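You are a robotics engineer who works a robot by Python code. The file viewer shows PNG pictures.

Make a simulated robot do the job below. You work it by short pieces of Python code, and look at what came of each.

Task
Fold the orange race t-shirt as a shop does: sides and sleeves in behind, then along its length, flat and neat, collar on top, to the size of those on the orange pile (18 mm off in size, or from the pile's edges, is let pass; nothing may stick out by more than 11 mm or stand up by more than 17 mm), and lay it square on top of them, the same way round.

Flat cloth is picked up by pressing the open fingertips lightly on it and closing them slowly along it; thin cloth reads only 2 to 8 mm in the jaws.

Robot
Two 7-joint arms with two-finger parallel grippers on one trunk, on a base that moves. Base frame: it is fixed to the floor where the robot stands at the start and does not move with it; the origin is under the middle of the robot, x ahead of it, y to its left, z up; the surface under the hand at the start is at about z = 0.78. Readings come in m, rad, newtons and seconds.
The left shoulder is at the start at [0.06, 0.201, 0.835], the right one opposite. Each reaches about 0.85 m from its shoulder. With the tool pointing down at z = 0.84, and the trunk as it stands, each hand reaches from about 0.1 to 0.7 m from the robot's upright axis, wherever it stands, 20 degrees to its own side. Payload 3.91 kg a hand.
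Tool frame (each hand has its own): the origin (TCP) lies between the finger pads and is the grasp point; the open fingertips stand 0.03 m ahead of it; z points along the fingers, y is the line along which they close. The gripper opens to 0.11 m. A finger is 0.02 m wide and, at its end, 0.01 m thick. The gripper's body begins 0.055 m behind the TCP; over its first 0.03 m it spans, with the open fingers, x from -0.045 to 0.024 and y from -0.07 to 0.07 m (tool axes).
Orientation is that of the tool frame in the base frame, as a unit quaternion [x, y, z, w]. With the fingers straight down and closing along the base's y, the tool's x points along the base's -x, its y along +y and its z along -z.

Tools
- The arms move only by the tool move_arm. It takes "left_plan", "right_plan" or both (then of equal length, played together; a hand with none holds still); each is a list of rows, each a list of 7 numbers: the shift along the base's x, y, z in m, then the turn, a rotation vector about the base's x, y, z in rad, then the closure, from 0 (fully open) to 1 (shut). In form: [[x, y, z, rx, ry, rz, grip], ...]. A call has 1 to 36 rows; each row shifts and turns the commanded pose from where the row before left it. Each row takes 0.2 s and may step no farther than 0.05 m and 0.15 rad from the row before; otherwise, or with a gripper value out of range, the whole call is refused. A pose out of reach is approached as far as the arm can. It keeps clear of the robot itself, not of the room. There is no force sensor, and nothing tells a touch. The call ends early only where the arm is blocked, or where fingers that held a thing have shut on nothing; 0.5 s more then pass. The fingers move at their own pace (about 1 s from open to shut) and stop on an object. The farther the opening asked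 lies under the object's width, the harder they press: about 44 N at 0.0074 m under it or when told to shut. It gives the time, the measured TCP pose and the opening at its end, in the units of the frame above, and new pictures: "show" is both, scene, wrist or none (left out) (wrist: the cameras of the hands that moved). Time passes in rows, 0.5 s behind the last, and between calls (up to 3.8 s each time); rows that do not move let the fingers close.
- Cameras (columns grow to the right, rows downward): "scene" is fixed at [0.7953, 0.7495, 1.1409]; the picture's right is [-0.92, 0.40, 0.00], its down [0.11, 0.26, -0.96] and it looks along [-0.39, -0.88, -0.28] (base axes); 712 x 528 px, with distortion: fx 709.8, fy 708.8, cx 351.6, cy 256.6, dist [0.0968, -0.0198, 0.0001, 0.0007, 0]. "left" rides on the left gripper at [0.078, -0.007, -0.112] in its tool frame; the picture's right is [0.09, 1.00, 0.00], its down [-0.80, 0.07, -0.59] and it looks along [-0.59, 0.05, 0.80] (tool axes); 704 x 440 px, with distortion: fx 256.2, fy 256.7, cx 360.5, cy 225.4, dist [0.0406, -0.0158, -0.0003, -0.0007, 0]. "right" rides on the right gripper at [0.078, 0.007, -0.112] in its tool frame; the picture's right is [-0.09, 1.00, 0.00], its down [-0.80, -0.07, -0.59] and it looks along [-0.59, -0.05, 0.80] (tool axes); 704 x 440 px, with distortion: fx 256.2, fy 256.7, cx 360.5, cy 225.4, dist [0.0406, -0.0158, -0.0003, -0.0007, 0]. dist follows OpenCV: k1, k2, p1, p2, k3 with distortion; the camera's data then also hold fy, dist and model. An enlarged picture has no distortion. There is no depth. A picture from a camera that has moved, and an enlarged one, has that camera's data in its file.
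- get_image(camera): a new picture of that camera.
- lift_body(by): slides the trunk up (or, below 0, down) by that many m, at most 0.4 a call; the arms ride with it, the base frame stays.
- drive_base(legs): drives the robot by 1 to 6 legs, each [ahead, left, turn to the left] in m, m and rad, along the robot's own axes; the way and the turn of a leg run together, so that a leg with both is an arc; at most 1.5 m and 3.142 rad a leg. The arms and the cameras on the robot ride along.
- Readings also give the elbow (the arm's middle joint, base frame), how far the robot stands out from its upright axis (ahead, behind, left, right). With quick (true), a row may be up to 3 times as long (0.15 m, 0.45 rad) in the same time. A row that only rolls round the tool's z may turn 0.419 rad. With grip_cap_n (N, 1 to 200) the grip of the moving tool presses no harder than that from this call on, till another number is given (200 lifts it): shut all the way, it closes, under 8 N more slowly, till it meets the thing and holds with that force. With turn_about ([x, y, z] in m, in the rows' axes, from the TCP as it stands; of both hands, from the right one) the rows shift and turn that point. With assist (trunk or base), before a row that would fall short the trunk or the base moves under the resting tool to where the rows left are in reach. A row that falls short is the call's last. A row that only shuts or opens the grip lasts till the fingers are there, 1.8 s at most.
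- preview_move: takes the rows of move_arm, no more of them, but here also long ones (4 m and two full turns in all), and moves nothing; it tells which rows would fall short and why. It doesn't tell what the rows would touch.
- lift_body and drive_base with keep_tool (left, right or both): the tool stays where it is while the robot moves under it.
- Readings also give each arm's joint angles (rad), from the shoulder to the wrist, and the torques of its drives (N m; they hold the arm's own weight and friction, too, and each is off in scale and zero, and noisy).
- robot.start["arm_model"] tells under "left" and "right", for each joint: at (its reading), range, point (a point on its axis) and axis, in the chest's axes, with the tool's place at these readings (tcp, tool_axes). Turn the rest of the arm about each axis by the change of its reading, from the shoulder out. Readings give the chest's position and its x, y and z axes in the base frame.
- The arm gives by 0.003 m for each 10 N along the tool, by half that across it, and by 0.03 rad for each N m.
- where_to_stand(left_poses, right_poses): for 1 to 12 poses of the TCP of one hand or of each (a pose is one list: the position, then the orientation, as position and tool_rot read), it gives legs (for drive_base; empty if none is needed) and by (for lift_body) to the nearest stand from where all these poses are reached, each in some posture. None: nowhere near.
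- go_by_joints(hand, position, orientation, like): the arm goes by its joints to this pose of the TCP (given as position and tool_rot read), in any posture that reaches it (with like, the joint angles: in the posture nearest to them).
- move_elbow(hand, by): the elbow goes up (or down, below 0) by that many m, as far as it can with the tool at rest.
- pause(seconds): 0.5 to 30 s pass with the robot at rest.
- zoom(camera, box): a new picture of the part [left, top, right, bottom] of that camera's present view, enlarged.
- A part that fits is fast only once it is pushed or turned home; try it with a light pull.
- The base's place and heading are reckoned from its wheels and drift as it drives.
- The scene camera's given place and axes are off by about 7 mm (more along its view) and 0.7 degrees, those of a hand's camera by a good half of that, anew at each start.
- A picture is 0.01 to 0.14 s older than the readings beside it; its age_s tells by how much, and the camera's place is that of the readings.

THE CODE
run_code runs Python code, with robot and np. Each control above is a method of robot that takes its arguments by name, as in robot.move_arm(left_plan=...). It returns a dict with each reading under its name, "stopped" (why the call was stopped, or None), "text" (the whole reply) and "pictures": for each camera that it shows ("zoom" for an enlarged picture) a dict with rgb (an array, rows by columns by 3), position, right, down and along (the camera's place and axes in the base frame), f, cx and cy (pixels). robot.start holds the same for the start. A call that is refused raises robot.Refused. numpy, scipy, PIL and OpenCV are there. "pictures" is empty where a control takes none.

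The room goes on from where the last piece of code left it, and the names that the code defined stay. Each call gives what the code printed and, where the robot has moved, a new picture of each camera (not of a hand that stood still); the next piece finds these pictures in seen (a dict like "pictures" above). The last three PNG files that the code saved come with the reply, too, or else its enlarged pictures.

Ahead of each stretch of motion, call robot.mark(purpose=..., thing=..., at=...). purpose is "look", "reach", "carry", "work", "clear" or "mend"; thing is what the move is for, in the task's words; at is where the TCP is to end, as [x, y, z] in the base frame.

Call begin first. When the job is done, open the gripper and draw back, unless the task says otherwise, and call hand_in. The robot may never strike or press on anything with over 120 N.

Request:
begin()

```text
The code runs in /workdir/runs/start0.
time_s: 0.0
left_position: [0.4531, 0.3649, 1.0248]
left_tool_rot: [0.0, 1.0, 0.0, 0.0]
left_width: 0.11
left_joint angles: [0.021, 0.293, -0.037, 0.935, -0.356, 1.873, -0.169]
left_joint torques: [-3.39, -10.53, 2.17, -5.61, 0.02, -0.04, 0.11]
left_elbow: [0.158, 0.314, 1.138]
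right_position: [0.3691, -0.0773, 1.0175]
right_tool_rot: [0.0, 1.0, 0.0, 0.0]
right_width: 0.11
right_joint angles: [-0.579, 0.251, 0.133, 1.335, -0.302, 1.78, 0.682]
right_joint torques: [-3.16, -6.64, 1.95, -6.14, 0.03, -0.02, -0.03]
right_elbow: [0.13, -0.27, 1.158]
trunk travel left (down, up): [-0.279, 0.311]
robot x, y, heading: [-0.0008, 0.0032, 0.0]
stands out: [0.5, 0.29, 0.44, 0.35]
chest position: [0.0013, 0.0005, 0.8344]
chest axes: [[1.0, 0.0, -0.0015], [0.0, 1.0, -0.0005], [0.0015, 0.0005, 1.0]]
at 0 s; pictures: scene, right, left
```

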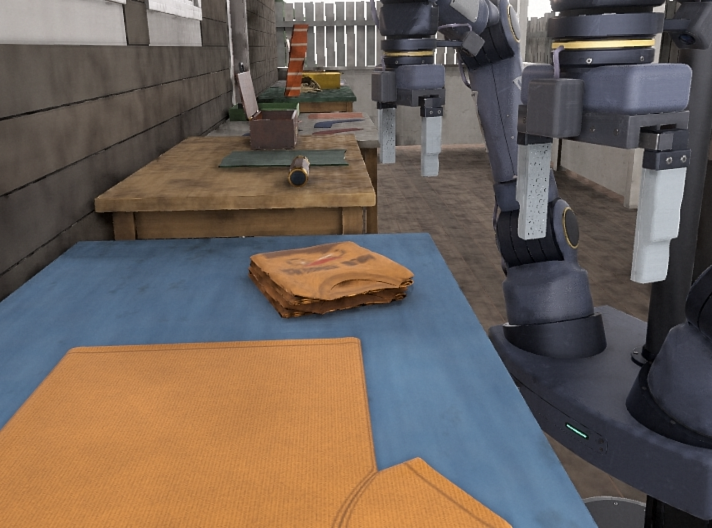

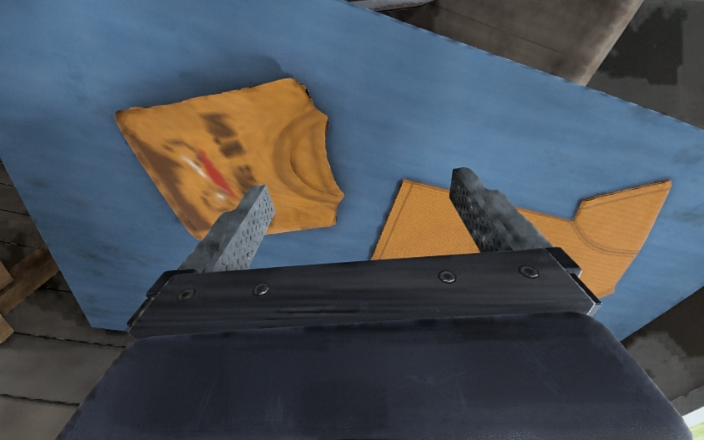

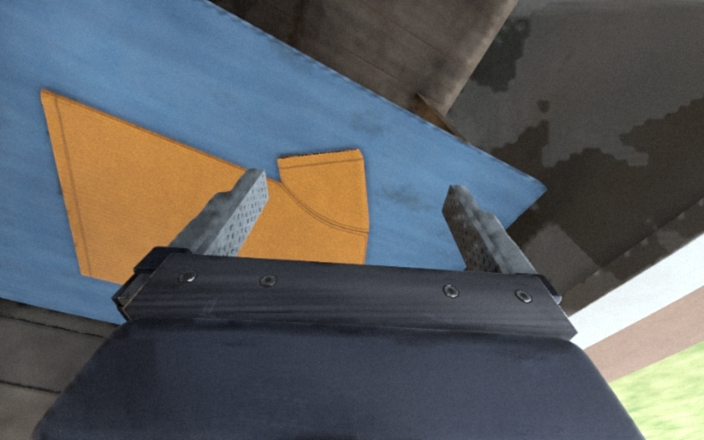

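```python
import numpy as np, cv2, json
from PIL import Image
print(robot.start.keys())
for k,v in robot.start['pictures'].items():
    print(k,{a:(b if a!='rgb' else b.shape) for a,b in v.items()})
print(robot.start['arm_model'])
print(robot.start['text'])
```

```text
dict_keys(['stopped', 'text', 'time_s', 'left_position', 'left_tool_rot', 'left_width', 'left_joint angles', 'left_joint torques', 'left_elbow', 'right_position', 'right_tool_rot', 'right_width', 'right_joint angles', 'right_joint torques', 'right_elbow', 'trunk travel left (down, up)', 'robot x, y, heading', 'stands out', 'chest position', 'chest axes', 'pictures', 'arm_model'])
scene {'position': array([0.7953, 0.7495, 1.1409]), 'right': array([-0.9154,  0.4026,  0.    ]), 'down': array([ 0.1131,  0.2572, -0.9597]), 'along': array([-0.3864, -0.8785, -0.281 ]), 'f': 709.8, 'cx': 351.6, 'cy': 256.6, 'fy': 708.8, 'dist': array([ 0.0968, -0.0198,  0.0001,  0.0007,  0.    ]), 'model': 'radial', 'age_s': 0.088, 'rgb': (528, 712, 3)}
right {'position': array([ 0.2904, -0.0707,  1.1295]), 'right': array([ 0.0885,  0.9961, -0.0019]), 'down': array([ 0.8013, -0.0701,  0.5941]), 'along': array([ 0.5917, -0.0541, -0.8045]), 'f': 256.2, 'cx': 360.5, 'cy': 225.4, 'fy': 256.7, 'dist': array([ 0.0406, -0.0158, -0.0003, -0.0007,  0.    ]), 'model': 'radial', 'age_s': 0.041, 'rgb': (440, 704, 3)}
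left {'position': array([0.3744, 0.3582, 1.1366]), 'right': array([-0.0883,  0.9961, -0.0022]), 'down': array([0.8014, 0.0723, 0.5938]), 'along': array([ 0.5917,  0.0507, -0.8046]), 'f': 256.2, 'cx': 360.5, 'cy': 225.4, 'fy': 256.7, 'dist': array([ 0.0406, -0.0158, -0.0003, -0.0007,  0.    ]), 'model': 'radial', 'age_s': 0.036, 'rgb': (440, 704, 3)}
{'left': {'at': [0.02077, 0.29391, -0.0363, 0.93497, -0.35552, 1.87309, -0.16895], 'range': [[-2.25147, 2.25147], [-1.46608, 2.05949], [-2.56563, 2.56563], [0.03491, 2.6529], [-2.86234, 2.86234], [-2.00713, 2.00713], [-3.00197, 3.00197]], 'point': [[0.059, 0.1458, -0.1508], [0.0587, 0.201, 0.0004], [0.0879, 0.2348, 0.0914], [0.1561, 0.3136, 0.3038], [0.25, 0.3297, 0.3338], [0.4495, 0.3637, 0.3974], [0.4497, 0.3638, 0.3274]], 'axis': [[-0.0014, 0.3424, 0.9396], [-0.0202, 0.9394, -0.3423], [-0.2882, -0.3334, -0.8977], [-0.0549, 0.9417, -0.3321], [-0.9403, -0.1606, -0.3], [-0.1684, 0.9857, 0.0], [-0.0023, -0.0004, 1.0]], 'slides': [False, False, False, False, False, False, False], 'tcp': [0.45, 0.3638, 0.1924], 'tool_axes': [[-1.0, -0.0003, -0.0023], [-0.0003, 1.0, 0.0004], [0.0023, 0.0004, -1.0]]}, 'right': {'at': [-0.57997, 0.25203, 0.13195, 1.3357, -0.30264, 1.78076, 0.6819], 'range': [[-2.25147, 2.25147], [-1.46608, 2.05949], [-2.56563, 2.56563], [0.03491, 2.6529], [-2.86234, 2.86234], [-2.00713, 2.00713], [-3.00197, 3.00197]], 'point': [[0.059, -0.1466, -0.151], [0.0587, -0.2019, 0.0002], [0.0797, -0.2226, 0.0972], [0.1287, -0.2709, 0.3236], [0.2045, -0.2094, 0.3446], [0.3656, -0.0787, 0.3893], [0.3657, -0.0786, 0.3193]], 'axis': [[0.0014, 0.3434, -0.9392], [-0.5485, 0.7856, 0.2864], [0.2071, -0.2042, 0.9568], [-0.6503, 0.7019, 0.2906], [0.7591, 0.616, 0.2106], [-0.63, 0.7766, -0.0009], [0.0023, 0.0008, -1.0]], 'slides': [False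, False, False, False, False, False, False], 'tcp': [0.366, -0.0785, 0.1843], 'tool_axes': [[-1.0, 0.0004, -0.0023], [0.0004, 1.0, 0.0008], [0.0023, 0.0008, -1.0]]}}
time_s: 0.0
left_position: [0.4531, 0.3649, 1.0248]
left_tool_rot: [0.0, 1.0, 0.0, 0.0]
left_width: 0.11
left_joint angles: [0.021, 0.293, -0.037, 0.935, -0.356, 1.873, -0.169]
left_joint torques: [-3.39, -10.53, 2.17, -5.61, 0.02, -0.04, 0.11]
left_elbow: [0.158, 0.314, 1.138]
right_position: [0.3691, -0.0773, 1.0175]
right_tool_rot: [0.0, 1.0, 0.0, 0.0]
right_width: 0.11
right_joint angles: [-0.579, 0.251, 0.133, 1.335, -0.302, 1.78, 0.682]
right_joint torques: [-3.16, -6.64, 1.95, -6.14, 0.03, -0.02, -0.03]
right_elbow: [0.13, -0.27, 1.158]
trunk travel left (down, up): [-0.279, 0.311]
robot x, y, heading: [-0.0008, 0.0032, 0.0]
stands out: [0.5, 0.29, 0.44, 0.35]
chest position: [0.0013, 0.0005, 0.8344]
chest axes: [[1.0, 0.0, -0.0015], [0.0, 1.0, -0.0005], [0.0015, 0.0005, 1.0]]
at 0 s; pictures: none, as the robot has not moved
```

```python
def proj(cam,P):
    P=np.asarray(P,float); d=P-cam['position']
    x=d@cam['right']; y=d@cam['down']; z=d@cam['along']
    z=np.where(z<1e-3,np.nan,z)
    x=x/z;y=y/z
    if 'dist' in cam and cam['dist'] is not None:
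        k1,k2,p1,p2,k3=cam['dist']; r2=x*x+y*y
        bad=r2>3.2
        s=1+k1*r2+k2*r2**2+k3*r2**3
        xd=x*s+2*p1*x*y+p2*(r2+2*x*x); yd=y*s+p1*(r2+2*y*y)+2*p2*x*y
        x=np.where(bad,np.nan,xd);y=np.where(bad,np.nan,yd)
    return np.stack([cam['cx']+cam['f']*x, cam['cy']+cam.get('fy',cam['f'])*y],-1)
def ray(cam,uv):
    uv=np.asarray(uv,float).reshape(-1,1,2)
    K=np.array([[cam['f'],0,cam['cx']],[0,cam.get('fy',cam['f']),cam['cy']],[0,0,1]])
    D=np.asarray(cam.get('dist',np.zeros(5)),float) if cam.get('dist',None) is not None else np.zeros(5)
    n=cv2.undistortPointsIter(uv,K,D,None,None,(cv2.TERM_CRITERIA_COUNT|cv2.TERM_CRITERIA_EPS,50,1e-9)).reshape(-1,2)
    r=n[:,:1]*cam['right']+n[:,1:]*cam['down']+cam['along']
    return r/np.linalg.norm(r,axis=1,keepdims=True)
def bp(cam,uv,z):
    r=ray(cam,uv); t=(z-cam['position'][2])/r[:,2]
    return cam['position']+r*t[:,None]
def tri(obs):
    A=np.zeros((3,3));b=np.zeros(3)
    for cam,uv in obs:
        r=ray(cam,uv)[0]; M=np.eye(3)-np.outer(r,r); A+=M;b+=M@cam['position']
    p=np.linalg.solve(A,b)
    return p,[np.round(proj(c,p)-uv,1) for c,uv in obs]
def ortho(cam,z,xr=(0.0,1.1),yr=(-0.7,0.9),res=0.0015,grid=0.1):
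    # up = +x, left = +y
    xs=np.arange(xr[1],xr[0],-res); ys=np.arange(yr[1],yr[0],-res)
    X,Y=np.meshgrid(xs,ys,indexing='ij')
    uv=proj(cam,np.stack([X,Y,np.full_like(X,z)],-1))
    uv=np.nan_to_num(uv,nan=-100).astype(np.float32)
    im=cv2.remap(np.ascontiguousarray(cam['rgb']),uv[...,0],uv[...,1],cv2.INTER_CUBIC)
    if grid:
        for x in np.arange(np.ceil(xr[0]/grid)*grid,xr[1],grid):
            r=int(round((xr[1]-x)/res)); o=im.copy(); cv2.line(o,(0,r),(im.shape[1],r),(255,255,255),1); im=cv2.addWeighted(im,.7,o,.3,0); cv2.putText(im,'%.2f'%x,(2,r-2),0,0.4,(255,255,0),1)
        for y in np.arange(np.ceil(yr[0]/grid)*grid,yr[1],grid):
            c=int(round((yr[1]-y)/res)); o=im.copy(); cv2.line(o,(c,0),(c,im.shape[0]),(255,255,255),1); im=cv2.addWeighted(im,.7,o,.3,0); cv2.putText(im,'%.2f'%y,(c+2,12),0,0.4,(255,255,0),1)
    return im
def save(n,im): Image.fromarray(im).save(n+'.png')
S0=robot.start['pictures']
for k in S0: save('o_'+k,ortho(S0[k],0.78))
```

```text
at 0 s; pictures: o_scene.png, o_right.png, o_left.png
```

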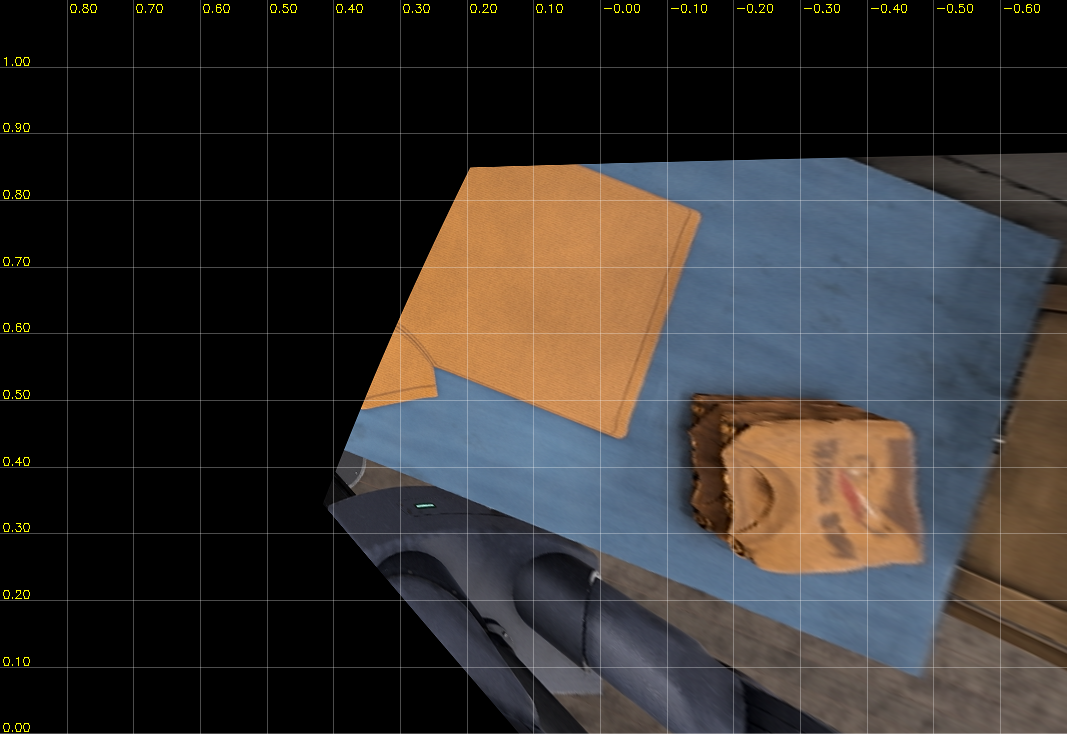

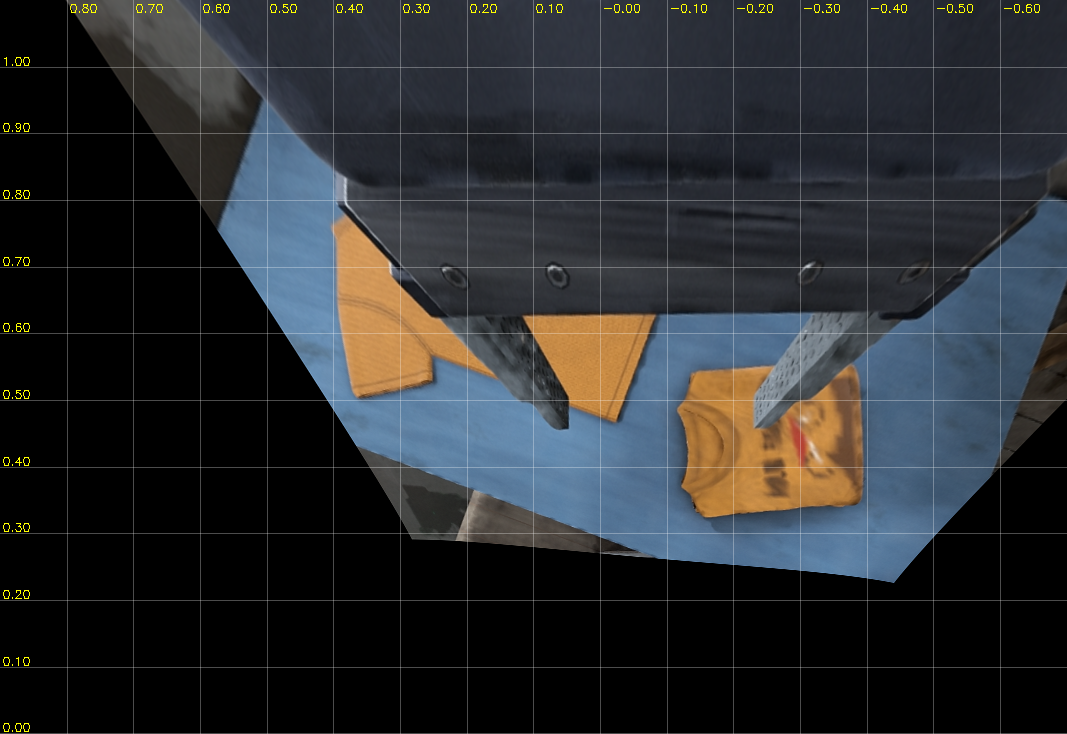

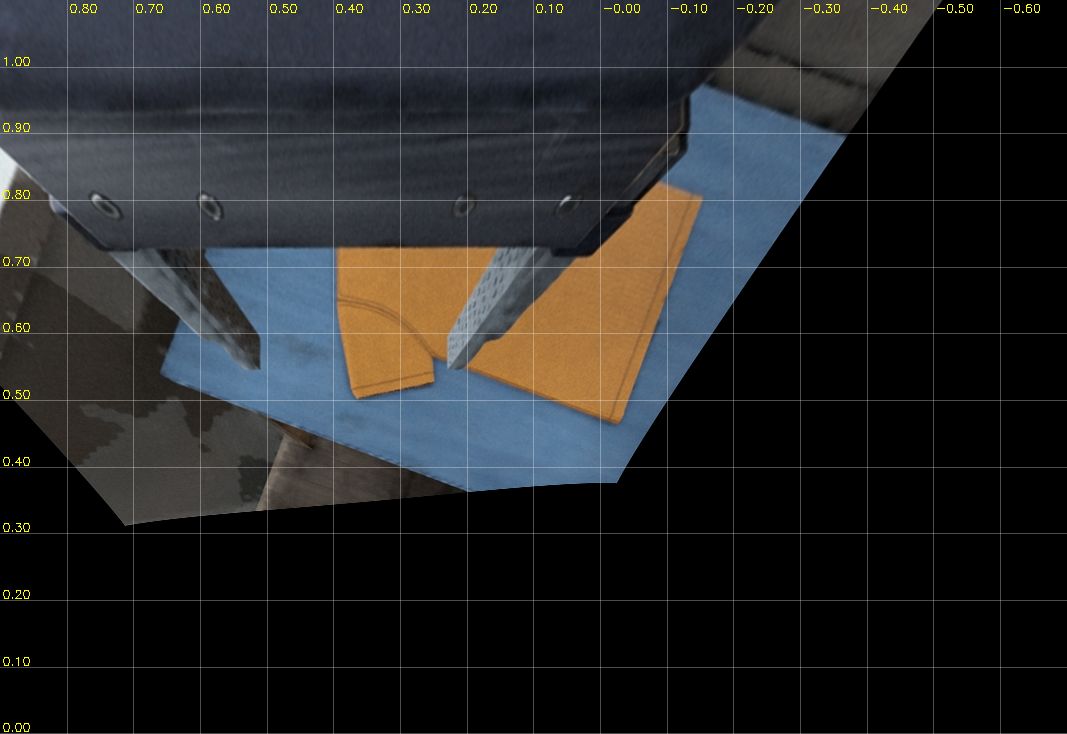

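```python
z1=robot.zoom(camera='scene',box=[230,215,430,345])['pictures']['zoom']
z2=robot.zoom(camera='right',box=[100,60,360,250])['pictures']['zoom']
z3=robot.zoom(camera='right',box=[500,150,704,320])['pictures']['zoom']
for z in (z1,z2,z3): print({a:(b if a!='rgb' else b.shape) for a,b in z.items()})
save('z1',z1['rgb']);save('z2',z2['rgb']);save('z3',z3['rgb'])
```

```text
{'position': array([0.7953, 0.7495, 1.1409]), 'right': array([-0.9154,  0.4026,  0.    ]), 'down': array([ 0.1131,  0.2572, -0.9597]), 'along': array([-0.3864, -0.8785, -0.281 ]), 'f': 2531.6, 'cx': 432.6, 'cy': 179.5, 'age_s': 0.088, 'rgb': (526, 712, 3)}
{'position': array([ 0.2904, -0.0707,  1.1295]), 'right': array([ 0.0885,  0.9961, -0.0019]), 'down': array([ 0.8013, -0.0701,  0.5941]), 'along': array([ 0.5917, -0.0541, -0.8045]), 'f': 604.2, 'cx': 651.6, 'cy': 383.7, 'age_s': 0.041, 'rgb': (442, 704, 3)}
{'position': array([ 0.2904, -0.0707,  1.1295]), 'right': array([ 0.0885,  0.9961, -0.0019]), 'down': array([ 0.8013, -0.0701,  0.5941]), 'along': array([ 0.5917, -0.0541, -0.8045]), 'f': 675.4, 'cx': -253.7, 'cy': 195.7, 'age_s': 0.041, 'rgb': (442, 704, 3)}
at 0 s; pictures: z1.png, z2.png, z3.png
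```

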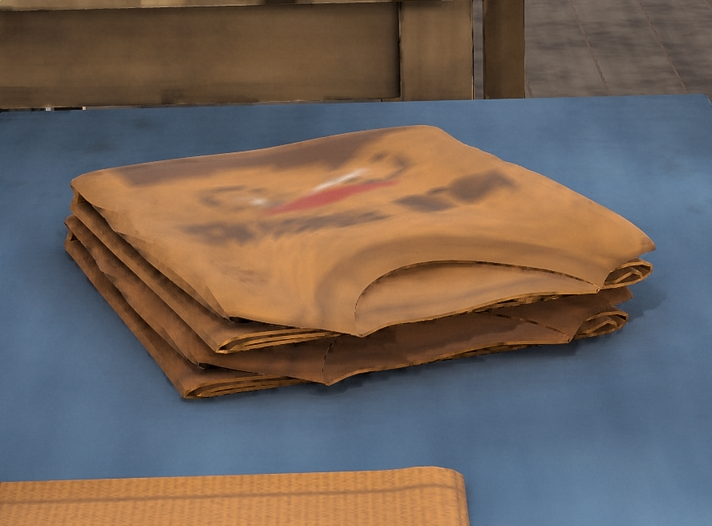

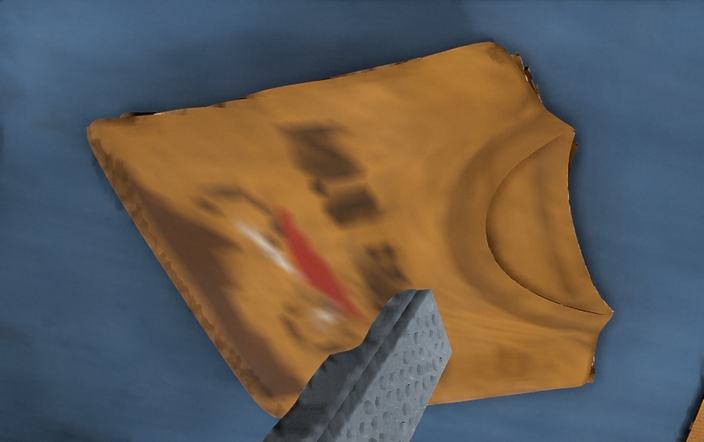

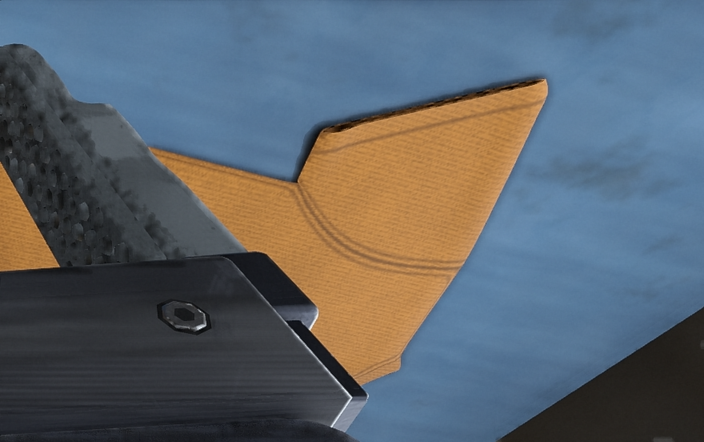

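```python
z4=robot.zoom(camera='left',box=[20,70,200,300])['pictures']['zoom']
z5=robot.zoom(camera='left',box=[250,130,400,270])['pictures']['zoom']
z6=robot.zoom(camera='right',box=[360,150,480,270])['pictures']['zoom']
for z in (z4,z5,z6): print({a:(b if a!='rgb' else b.shape) for a,b in z.items() if a in('f','cx','cy','rgb')})
save('z1',z4['rgb']);save('z2',z5['rgb']);save('z3',z6['rgb'])
```

```text
{'f': 501.9, 'cx': 711.7, 'cy': 297.8, 'rgb': (442, 704, 3)}
{'f': 813.7, 'cx': 463.2, 'cy': 300.4, 'rgb': (442, 704, 3)}
{'f': 947.0, 'cx': 133.6, 'cy': 277.0, 'rgb': (442, 704, 3)}
at 0 s; pictures: z1.png, z2.png, z3.png
```

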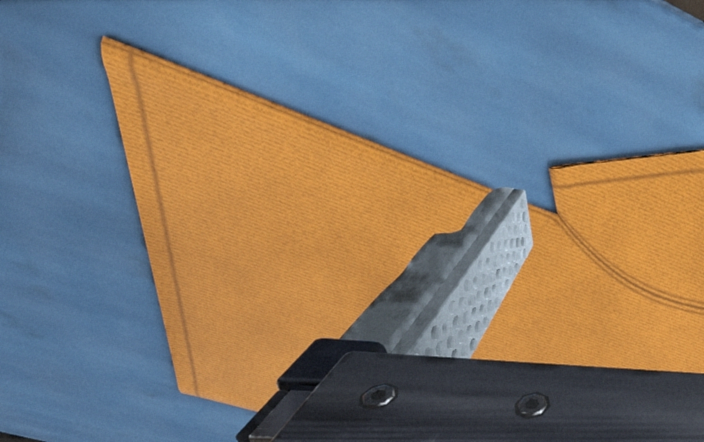

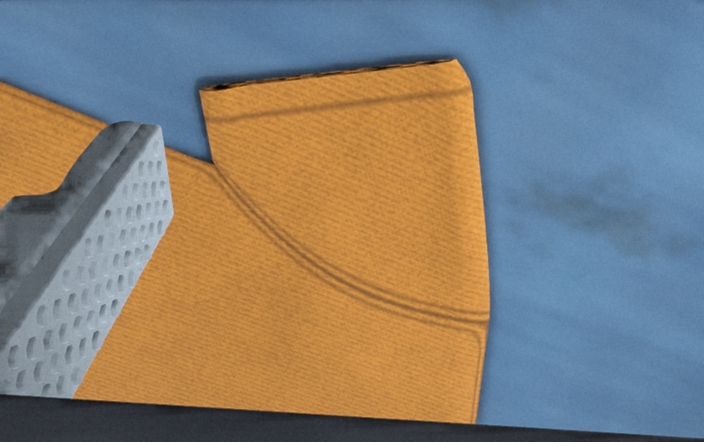

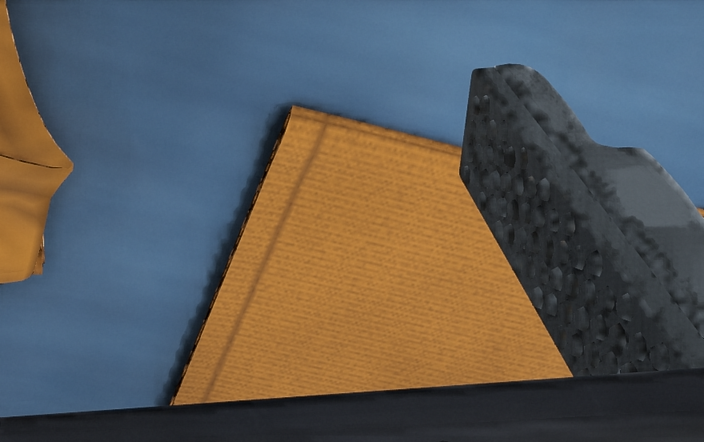

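```python
np.set_printoptions(precision=4,suppress=True)
print('hem near',tri([(z4,(103,37)),(z6,(293,106))]))
print('armpit',tri([(z5,(214,164)),(z3,(298,183))]))
print('sleeve in',tri([(z5,(200,91)),(z3,(322,130))]))
print('sleeve out',tri([(z5,(457,60)),(z3,(545,80))]))
print('shoulder',tri([(z5,(489,320)),(z3,(463,266))]))
sc=S0['scene']
print('with scene')
print('hem near',tri([(z4,(103,37)),(z6,(293,106)),(sc,(359,338))]))
print('armpit',tri([(z5,(214,164)),(z3,(298,183)),(sc,(377,471))]))
print('sleeve in',tri([(z5,(200,91)),(z3,(322,130)),(sc,(419,458))]))
print('hem far',tri([(z4,(179,391)),(sc,(70,348))]))
for z in (0.78,0.785):
  print(bp(z4,[(103,37),(179,391)],z), bp(z3,[(399,369),(400,354)],z))
  print('table corners',bp(S0['left'],[(546,187),(210,0)],z),bp(S0['right'],[(90,326),(345,0),(704,130)],z),bp(sc,[(429,233),(79,242),(596,527)],z))
```

```text
hem near (array([ 0.465 , -0.0227,  0.7831]), [array([-0.1,  1.3]), array([ 0.2, -1.8])])
armpit (array([0.5658, 0.2532, 0.7814]), [array([-0.4,  1.8]), array([ 0.1, -1.4])])
sleeve in (array([0.5271, 0.251 , 0.7829]), [array([ 0.2, -0.6]), array([-0.2,  0.5])])
sleeve out (array([0.5046, 0.366 , 0.7801]), [array([-0.4,  1.8]), array([ 0.4, -1.4])])
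shoulder (array([0.65 , 0.396, 0.78 ]), [array([-0.4,  1.7]), array([-0. , -1.4])])
with scene
hem near (array([ 0.4582, -0.0179,  0.7887]), [array([-7.6, -8.5]), array([ 14.6, -12.1]), array([-7.7, -0.9])])
armpit (array([0.5603, 0.254 , 0.7854]), [array([-1.6, -4.6]), array([ 9.3, -5. ]), array([-7.4, -0.6])])
sleeve in (array([0.5208, 0.2528, 0.7876]), [array([-0.2, -9.8]), array([12.9, -4.9]), array([-10.1,  -0.7])])
hem far (array([ 0.7841, -0.1295,  0.7921]), [array([ 4. , -3.4]), array([-1.5, -3. ])])
[[ 0.4651 -0.0255  0.78  ]
 [ 0.8043 -0.1536  0.78  ]] [[0.7623 0.4053 0.78  ]
 [0.7437 0.3975 0.78  ]]
table corners [[0.5384 0.6576 0.78  ]
 [0.3627 0.2003 0.78  ]] [[ 0.7802 -0.7409  0.78  ]
 [ 0.2633 -0.0846  0.78  ]
 [ 0.4326  0.3676  0.78  ]] [[ 0.0856 -0.4722  0.78  ]
 [ 0.7379 -0.681   0.78  ]
 [ 0.4268  0.3837  0.78  ]]
[[ 0.4638 -0.0201  0.785 ]
 [ 0.7983 -0.1464  0.785 ]] [[0.7555 0.3985 0.785 ]
 [0.7372 0.3908 0.785 ]]
table corners [[0.5361 0.6534 0.785 ]
 [0.3629 0.2026 0.785 ]] [[ 0.7732 -0.7313  0.785 ]
 [ 0.2637 -0.0844  0.785 ]
 [ 0.4306  0.3613  0.785 ]] [[ 0.0954 -0.4553  0.785 ]
 [ 0.7387 -0.6612  0.785 ]
 [ 0.4319  0.3888  0.785 ]]
at 0 s; pictures: none, as the robot has not moved
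```

```python
from scipy.spatial.transform import Rotation as Rot
from scipy.optimize import least_squares
za=robot.zoom(camera='scene',box=[300,310,460,490])['pictures']['zoom']
zb=robot.zoom(camera='scene',box=[30,220,230,370])['pictures']['zoom']
zc=robot.zoom(camera='scene',box=[500,90,712,300])['pictures']['zoom']
save('z1',za['rgb']);save('z2',zb['rgb']);save('z3',zc['rgb'])
```

```text
at 0 s; pictures: z1.png, z2.png, z3.png
```

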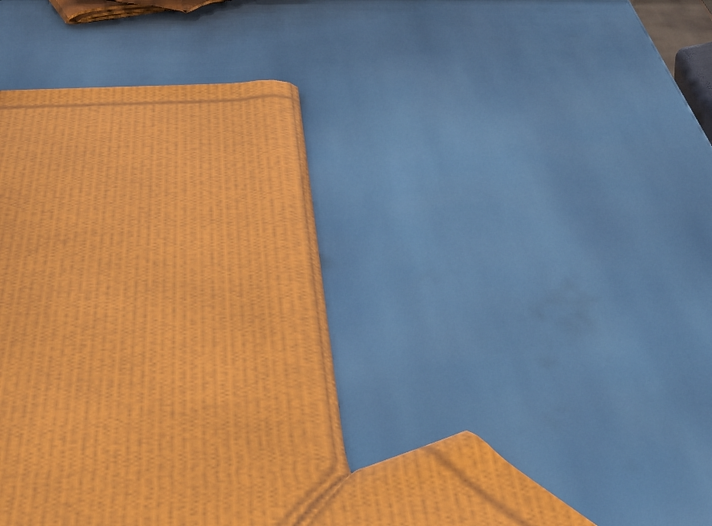

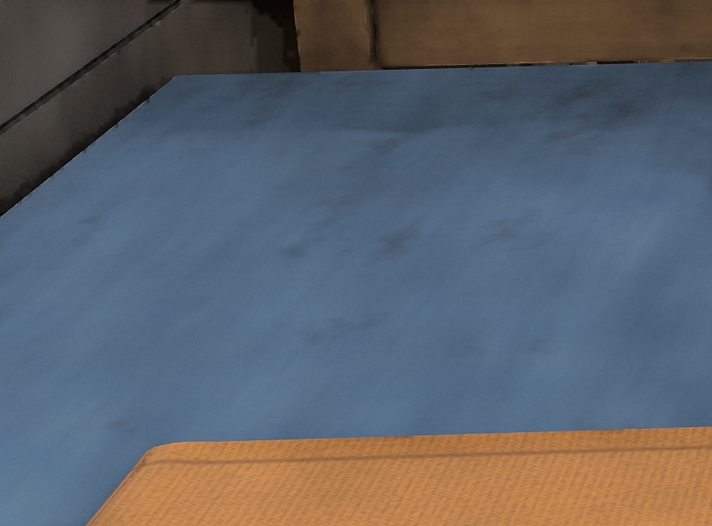

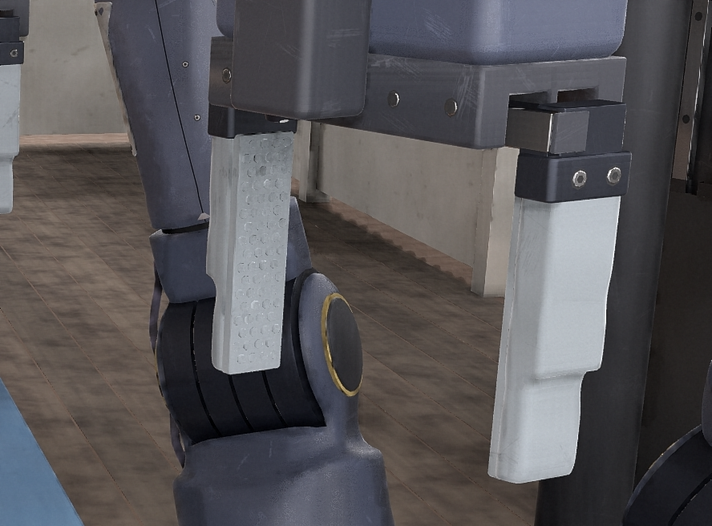

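```python
zd=robot.zoom(camera='scene',box=[350,90,470,190])['pictures']['zoom']
im=zd['rgb'].copy()
def fingerpts(p,q,w):
    R=Rot.from_quat(q).as_matrix(); out=[]
    for s in (-1,1):
        for yy in (w/2,w/2+0.01):
            for xx in (-0.01,0.01):
                out.append(np.array(p)+R@np.array([xx,s*yy,0.03]))
    return np.array(out)
FR=fingerpts(robot.start['right_position'],robot.start['right_tool_rot'],0.11)
FL=fingerpts(robot.start['left_position'],robot.start['left_tool_rot'],0.11)
print(FR,proj(zd,FR)); print(FL,proj(zc,FL))
save('z1',im)
```

```text
[[ 0.3791 -0.1323  0.9875]
 [ 0.3591 -0.1323  0.9875]
 [ 0.3791 -0.1423  0.9875]
 [ 0.3591 -0.1423  0.9875]
 [ 0.3791 -0.0223  0.9875]
 [ 0.3591 -0.0223  0.9875]
 [ 0.3791 -0.0123  0.9875]
 [ 0.3591 -0.0123  0.9875]] [[148.1765 391.5023]
 [217.0262 386.7033]
 [131.995  386.0504]
 [200.3625 381.3362]
 [347.4485 458.6407]
 [422.0455 452.7373]
 [367.7513 465.4811]
 [442.9141 459.4588]]
[[0.4631 0.3099 0.9948]
 [0.4431 0.3099 0.9948]
 [0.4631 0.2999 0.9948]
 [0.4431 0.2999 0.9948]
 [0.4631 0.4199 0.9948]
 [0.4431 0.4199 0.9948]
 [0.4631 0.4299 0.9948]
 [0.4431 0.4299 0.9948]] [[204.1444 383.2125]
 [256.7034 376.4853]
 [185.0002 375.5776]
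 [237.0107 369.0568]
 [463.0998 486.4868]
 [522.2537 476.6566]
 [492.1539 498.0739]
 [551.9523 487.8595]]
at 0 s; pictures: z1.png
```

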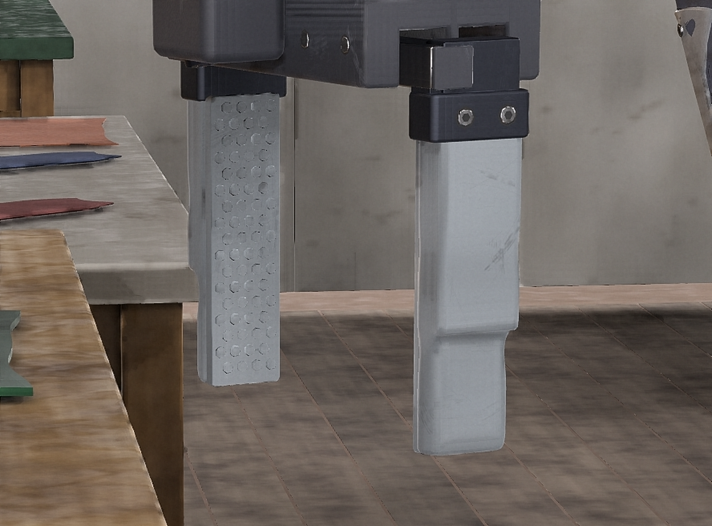

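```python
ze=robot.zoom(camera='left',box=[410,150,570,250])['pictures']['zoom']
zf=robot.zoom(camera='right',box=[40,270,200,370])['pictures']['zoom']
save('z1',ze['rgb']);save('z2',zf['rgb'])
print(proj(ze,FL[4:6]),proj(z5,FL[:2]),proj(z6,FR[4:6]),proj(z2,FR[:2]))
```

```text
[[147.1358 274.4513]
 [186.9829 154.5528]] [[187.3917 218.0582]
 [175.3956 126.0225]] [[458.6703 180.746 ]
 [472.9258  73.5965]] [[462.4403 351.8345]
 [441.5332 288.2526]]
at 0 s; pictures: z1.png, z2.png
```

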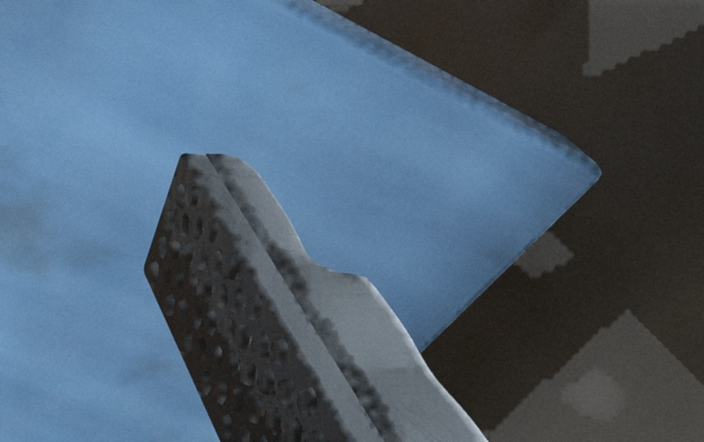

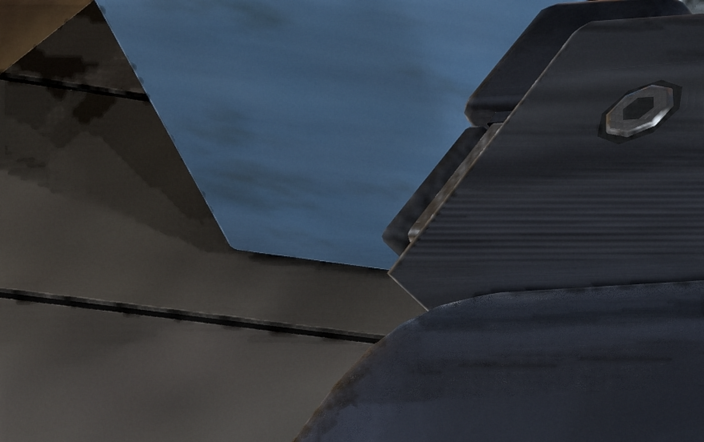

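```python
COR={'scene':np.zeros(6),'left':np.zeros(6),'right':np.zeros(6)}
def cor(cam,name,c=None):
    c=COR[name] if c is None else c
    R=np.stack([cam['right'],cam['down'],cam['along']],1)
    R=Rot.from_matrix(R).as_matrix()
    R2=R@Rot.from_rotvec(c[:3]).as_matrix()
    o=dict(cam); o['position']=cam['position']+R@c[3:]; o['right'],o['down'],o['along']=R2.T
    return o
known=[('scene',zd,FR[0],(213,386)),('scene',zd,FR[1],(280,381)),('scene',zd,FR[4],(413,452)),('scene',zd,FR[7],(506,451)),
       ('scene',zc,FL[0],(225,374)),('scene',zc,FL[1],(279,369)),('scene',zc,FL[4],(488,475)),('scene',zc,FL[7],(574,474)),
       ('left',ze,FL[4],(144,272)),('left',ze,FL[5],(181,153)),('left',z5,FL[0],(174,214)),('left',z5,FL[1],(162,124)),
       ('right',z6,FR[4],(459,177)),('right',z6,FR[5],(472,69)),('right',z2,FR[0],(452,352)),('right',z2,FR[1],(430,289))]
pts={'hemN':[('left',z4,(103,37)),('right',z6,(293,106)),('scene',za,(297,84))],
 'armN':[('left',z5,(214,164)),('right',z3,(298,183)),('scene',za,(350,473))],
 'slIn':[('left',z5,(200,91)),('right',z3,(322,130)),('scene',za,(470,432))],
 'slOut':[('left',z5,(457,60)),('right',z3,(545,80))],
 'shN':[('left',z5,(489,320)),('right',z3,(463,266))],
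 'hemF':[('left',z4,(179,391)),('scene',zb,(150,447))],
 'tabFR':[('right',zf,(232,248)),('scene',zb,(175,76))],
 'pBN':[('right',z2,(90,125)),('scene',z1,(432,127))],
 'pSN':[('right',z2,(492,42)),('scene',z1,(655,247))],
 'pCN':[('right',z2,(575,131)),('scene',z1,(601,290))],
 'pCF':[('right',z2,(612,314)),('scene',z1,(361,336))],
 'pSF':[('right',z2,(587,382)),('scene',z1,(227,317))],
 'pBF':[('right',z2,(278,418)),('scene',z1,(72,181))]}
names=list(pts); P0=np.array([tri([(c,uv) for n,c,uv in pts[k]])[0] for k in names])
def res(x):
    C={'scene':x[:6],'left':x[6:12],'right':x[12:18]}; zt=x[18]; P=x[19:].reshape(-1,3); r=[]
    r+=list(C['scene']/np.array([.012]*3+[.007,.007,.012]))
    for n in('left','right'): r+=list(C[n]/np.array([.007]*3+[.004]*3))
    for n,c,p,uv in known:
        cc=cor(c,n,C[n]); d=np.linalg.norm(p-cc['position']); r+=list((proj(cc,p)-uv)/c['f']*d/0.0008)
    for k,p in zip(names,P):
        for n,c,uv in pts[k]:
            cc=cor(c,n,C[n]); d=np.linalg.norm(p-cc['position']); r+=list((proj(cc,p)-uv)/c['f']*d/(0.001 if k[0]!='p' or k[1]=='C' else 0.004))
        if k=='tabFR': r.append((p[2]-zt)/0.001)
        elif k[0]!='p': r.append((p[2]-zt-0.004)/0.001)
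    return np.array(r)
s=least_squares(res,np.r_[np.zeros(18),0.78,P0.ravel()])
x=s.x; print(s.cost,x[:18].reshape(3,6),x[18]); PT=dict(zip(names,x[19:].reshape(-1,3)))
for k in names: print(k,PT[k])
COR={'scene':x[:6],'left':x[6:12],'right':x[12:18]}
print(np.round(s.fun,1))
```

```text
16.242507074566955 [[-0.0014 -0.0237  0.0115  0.0046  0.0003 -0.0064]
 [-0.0026 -0.0046 -0.0014  0.0024 -0.0003  0.002 ]
 [ 0.0049  0.0084  0.0036  0.0001  0.0006  0.0032]] 0.77985113234143
hemN [ 0.465  -0.02    0.7843]
armN [0.5655 0.2551 0.7831]
slIn [0.5261 0.253  0.7847]
slOut [0.5039 0.3666 0.7836]
shN [0.6476 0.396  0.7838]
hemF [ 0.8037 -0.1511  0.7833]
tabFR [ 0.7708 -0.7155  0.7802]
pBN [ 0.3406 -0.3433  0.8186]
pSN [ 0.3231 -0.1441  0.8134]
pCN [ 0.3647 -0.1128  0.8104]
pCF [ 0.4702 -0.1077  0.8089]
pSF [ 0.5158 -0.1297  0.8157]
pBF [ 0.5236 -0.3356  0.8177]
[-0.1 -2.   1.   0.7  0.  -0.5 -0.4 -0.7 -0.2  0.6 -0.1  0.5  0.7  1.2
  0.5  0.   0.1  0.8  0.1  0.2  0.6 -0.1 -0.8 -0.4 -0.1 -0.3  1.6  0.5
  1.1 -0.4 -1.  -0.1  0.1  0.4 -0.6  0.3 -0.1 -0.2  0.5  0.6  0.2 -0.2
 -0.8  0.5 -0.5  0.2  0.3  0.3  0.4 -0.5  0.  -0.2 -0.1  0.3 -0.   0.5
  0.5  0.2  0.4 -0.1  0.1  0.5 -0.6 -0.7  0.4 -1.8  0.2  0.4 -1.5  0.4
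  0.8 -0.2  0.1  0.1  0.  -0.3 -0.2  0.6  0.1 -0.4 -0.1 -0.   0.5  0.4
 -0.1 -0.6 -0.1  0.1  0.   0.5  0.3 -0.1  0.2  0.2  0.1  0.  -0.  -0.
 -0.   0.3 -0.6 -0.8 -0.2  0.3 -0.6 -0.6 -0.3 -0.1  0.2  0.2  0.1  0.
 -0.  -0.  -0. ]
at 0 s; pictures: none, as the robot has not moved
```

```python
def C(p,name): return cor(p,name)
ZT=0.780
# shirt frame
H=(PT['hemN']+PT['hemF'])[:2]/2
a1=np.arctan2(*(PT['hemF']-PT['hemN'])[[1,0]]); a2=np.arctan2(*(PT['armN']-PT['hemN'])[[1,0]])-np.pi/2
print(np.degrees([a1,a2]),H,np.linalg.norm(PT['hemF']-PT['hemN']))
class Fr:
    def __init__(s,o,a): s.o=np.array(o[:2],float); s.a=a; s.u=np.array([np.cos(a),np.sin(a),0]); s.v=np.array([-np.sin(a),np.cos(a),0])
    def w(s,u,v,z): 
        u=np.asarray(u,float);v=np.asarray(v,float);z=np.asarray(z,float)
        return np.r_[s.o,0]+u[...,None]*s.u+v[...,None]*s.v+z[...,None]*np.array([0,0,1.])
    def l(s,P):
        P=np.asarray(P,float); d=P-np.r_[s.o,0]; return np.stack([d@s.u,d@s.v,P[...,2]],-1)
SF=Fr(H,(a1+a2)/2)
def orthoF(cam,F,z,ur,vr,res=0.001,grid=0.05,al=0.25):
    us=np.arange(ur[1],ur[0],-res); vs=np.arange(vr[1],vr[0],-res)
    U,V=np.meshgrid(us,vs,indexing='ij')
    uv=np.nan_to_num(proj(cam,F.w(U,V,np.full_like(U,z))),nan=-100).astype(np.float32)
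    im=cv2.remap(np.ascontiguousarray(cam['rgb']),uv[...,0],uv[...,1],cv2.INTER_CUBIC)
    if grid:
        o=im.copy()
        ul=np.arange(np.ceil(ur[0]/grid)*grid,ur[1],grid); vl=np.arange(np.ceil(vr[0]/grid)*grid,vr[1],grid)
        for x in ul: r=int(round((ur[1]-x)/res)); cv2.line(o,(0,r),(im.shape[1],r),(255,255,255),1)
        for y in vl: c=int(round((vr[1]-y)/res)); cv2.line(o,(c,0),(c,im.shape[0]),(255,255,255),1)
        im=cv2.addWeighted(im,1-al,o,al,0)
        for x in ul: r=int(round((ur[1]-x)/res)); cv2.putText(im,'%.2f'%x,(2,r-2),0,0.4,(255,255,0),1)
        for y in vl: c=int(round((vr[1]-y)/res)); cv2.putText(im,'%.2f'%y,(c+2,12),0,0.4,(255,255,0),1)
    return im
for k in names: print(k,SF.l(PT[k]))
print('collar',SF.l(bp(C(z3,'right'),[(399,369),(400,354)],0.784)))
W=Fr([0,0],0)
save('z1',orthoF(C(z2,'right'),W,0.815,(0.28,0.58),(-0.39,-0.06),res=0.0004,grid=0.02))
save('z2',orthoF(C(z1,'scene'),W,0.815,(0.28,0.58),(-0.39,-0.06),res=0.0004,grid=0.02))
save('z3',orthoF(C(S0['right'],'right'),SF,0.784,(-0.4,0.4),(-0.6,0.7),res=0.0012))
print('pile lower', bp(C(z1,'scene'),[(184,398),(66,245),(625,322),(329,384)],0.784))
```

```text
[-21.1649 -20.0621] [ 0.6344 -0.0856] 0.3631898650323994
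hemN [-0.1816  0.0017  0.7843]
armN [-0.1844  0.2946  0.7831]
slIn [-0.2206  0.2788  0.7847]
slOut [-0.2814  0.3773  0.7836]
shN [-0.1572  0.4555  0.7838]
hemF [ 0.1816 -0.0017  0.7833]
tabFR [ 0.3495 -0.5415  0.7802]
pBN [-0.1843 -0.3447  0.8186]
pSN [-0.2707 -0.1643  0.8134]
pCN [-0.2429 -0.1204  0.8104]
pCF [-0.1459 -0.0785  0.8089]
pSF [-0.0955 -0.0831  0.8157]
pBF [-0.0157 -0.273   0.8177]
collar [[-0.0575  0.5017  0.784 ]
 [-0.072   0.488   0.784 ]]
pile lower [[ 0.5339 -0.1345  0.784 ]
 [ 0.5256 -0.3459  0.784 ]
 [ 0.3394 -0.1394  0.784 ]
 [ 0.4773 -0.1246  0.784 ]]
at 0 s; pictures: z1.png, z2.png, z3.png
```

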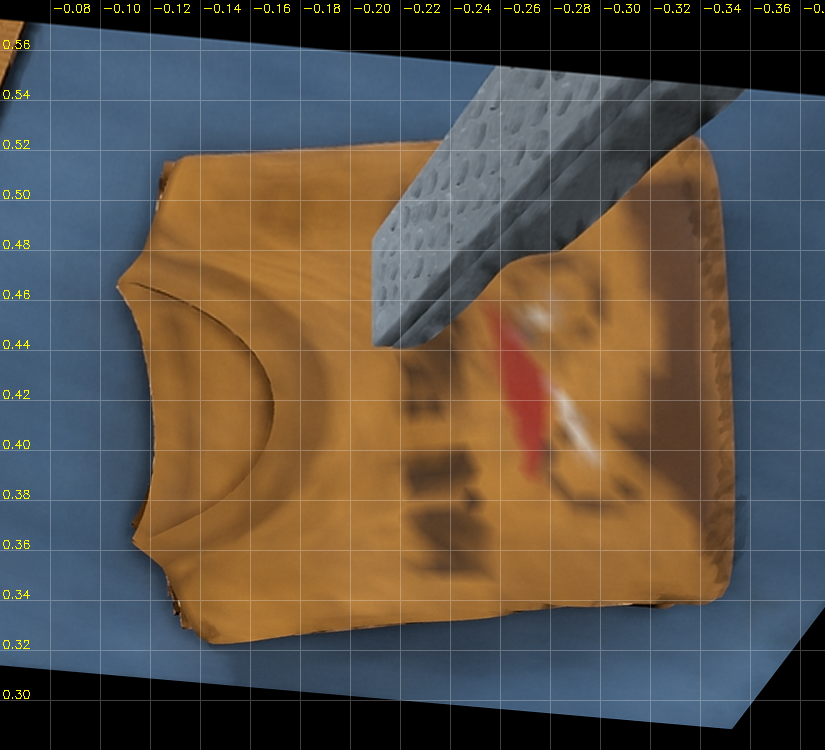

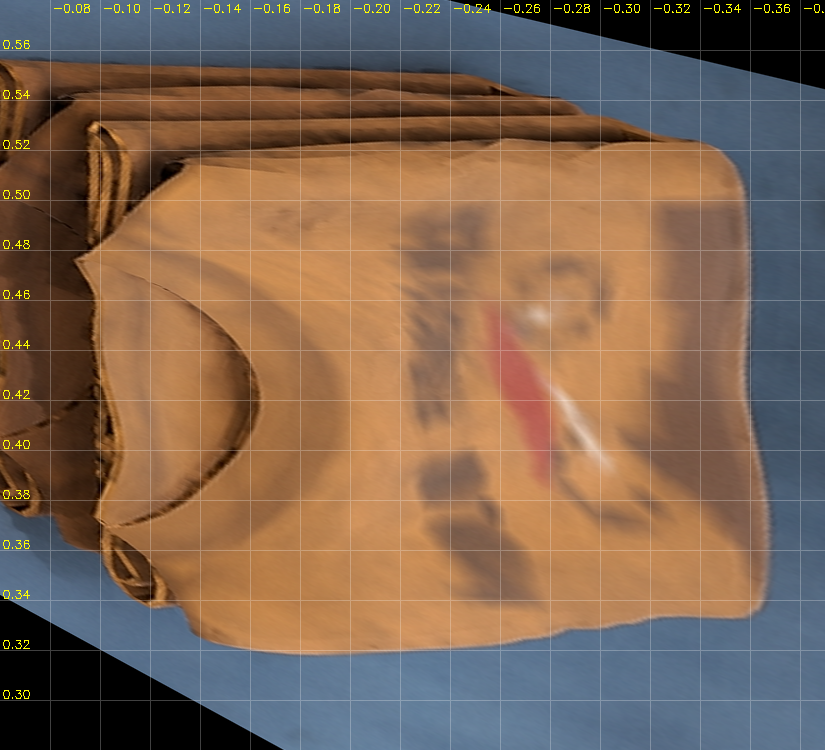

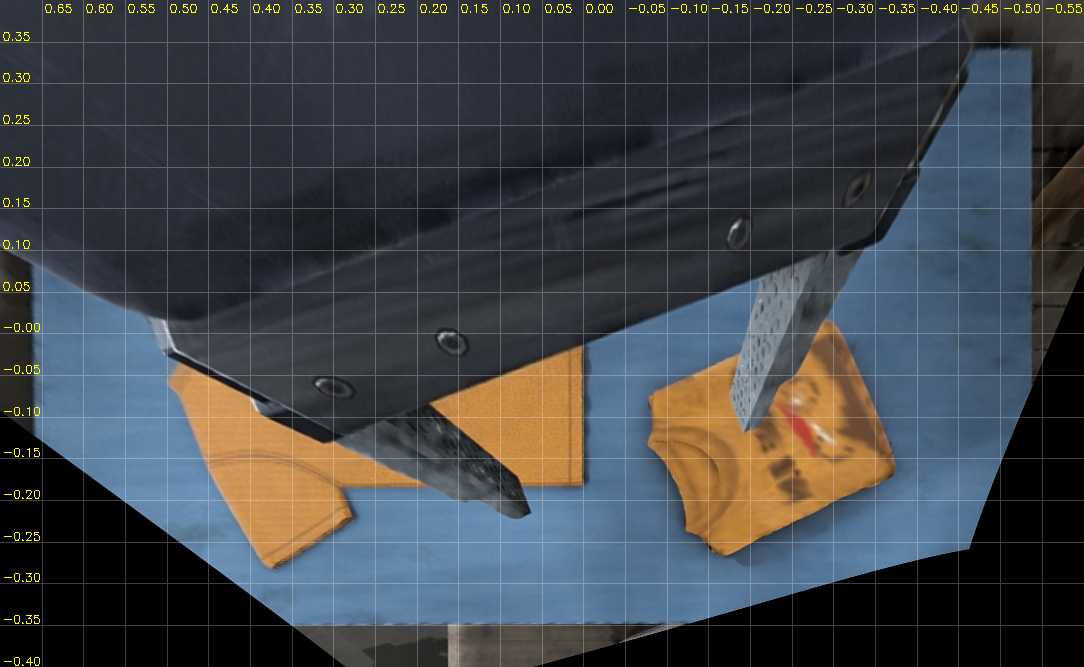

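```python
zg=robot.zoom(camera='scene',box=[420,200,712,528])['pictures']['zoom']
g=C(zg,'scene'); im=zg['rgb'].copy()
for z,col in ((0.78,(255,0,0)),(0.68,(0,255,0)),(0.60,(0,200,255))):
    for r in (0.1,0.15):
        t=np.linspace(0,2*np.pi,60)
        for cy in (-0.16,0.16):
            P=np.stack([0.06+(r-0.03)*np.cos(t),cy+(r-0.03)*np.sin(t),np.full_like(t,z)],1)
            if r==0.1: cv2.polylines(im,[proj(g,P).astype(np.int32)],True,col,1)
t=np.linspace(0,2*np.pi,60)
for r in(0.25,0.29):
  cv2.polylines(im,[proj(g,np.stack([r*np.cos(t),r*np.sin(t),np.full_like(t,0.25)],1)).astype(np.int32)],True,(255,255,0),1)
save('z1',im)
def Rt(yaw,pitch=0,roll=0):
    # yaw: heading of the direction opposite to the camera side (base z); pitch>0: fingers point ahead; roll>0: fingers point to the left
    return Rot.from_euler('z',yaw)*Rot.from_euler('x',roll)*Rot.from_euler('y',-pitch)*Rot.from_quat([0,1,0,0])
print(Rt(0,0.5).as_matrix())
for pit in (0,0.3,0.5,0.7):
    q=Rt(SF.a,pit).as_quat()
    L=[list(SF.w(0.25,0.34,0.81))+list(q),list(SF.w(-0.25,0.34,0.81))+list(Rt(SF.a).as_quat())]
    R=[list(SF.w(0.165,0.02,0.81))+list(Rt(SF.a,pit/2).as_quat()),list(SF.w(-0.165,0.02,0.81))+list(Rt(SF.a).as_quat())]
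    try:
        r=robot.where_to_stand(left_poses=L,right_poses=R); print(pit,r['text'])
    except Exception as e: print(pit,e)
```

```text
[[-0.8776  0.      0.4794]
 [ 0.      1.      0.    ]
 [-0.4794  0.     -0.8776]]
0 legs: [[0.3, 0.075, 0.0], [0.0, 0.0, -0.262]]
by: 0.0
0.3 legs: [[0.3, 0.075, 0.0], [0.0, 0.0, -0.262]]
by: 0.0
0.5 legs: [[0.3, 0.075, 0.0], [0.0, 0.0, -0.262]]
by: 0.0
0.7 legs: [[0.3, 0.075, 0.0]]
by: 0.0
at 0 s; pictures: scene, z1.png
```

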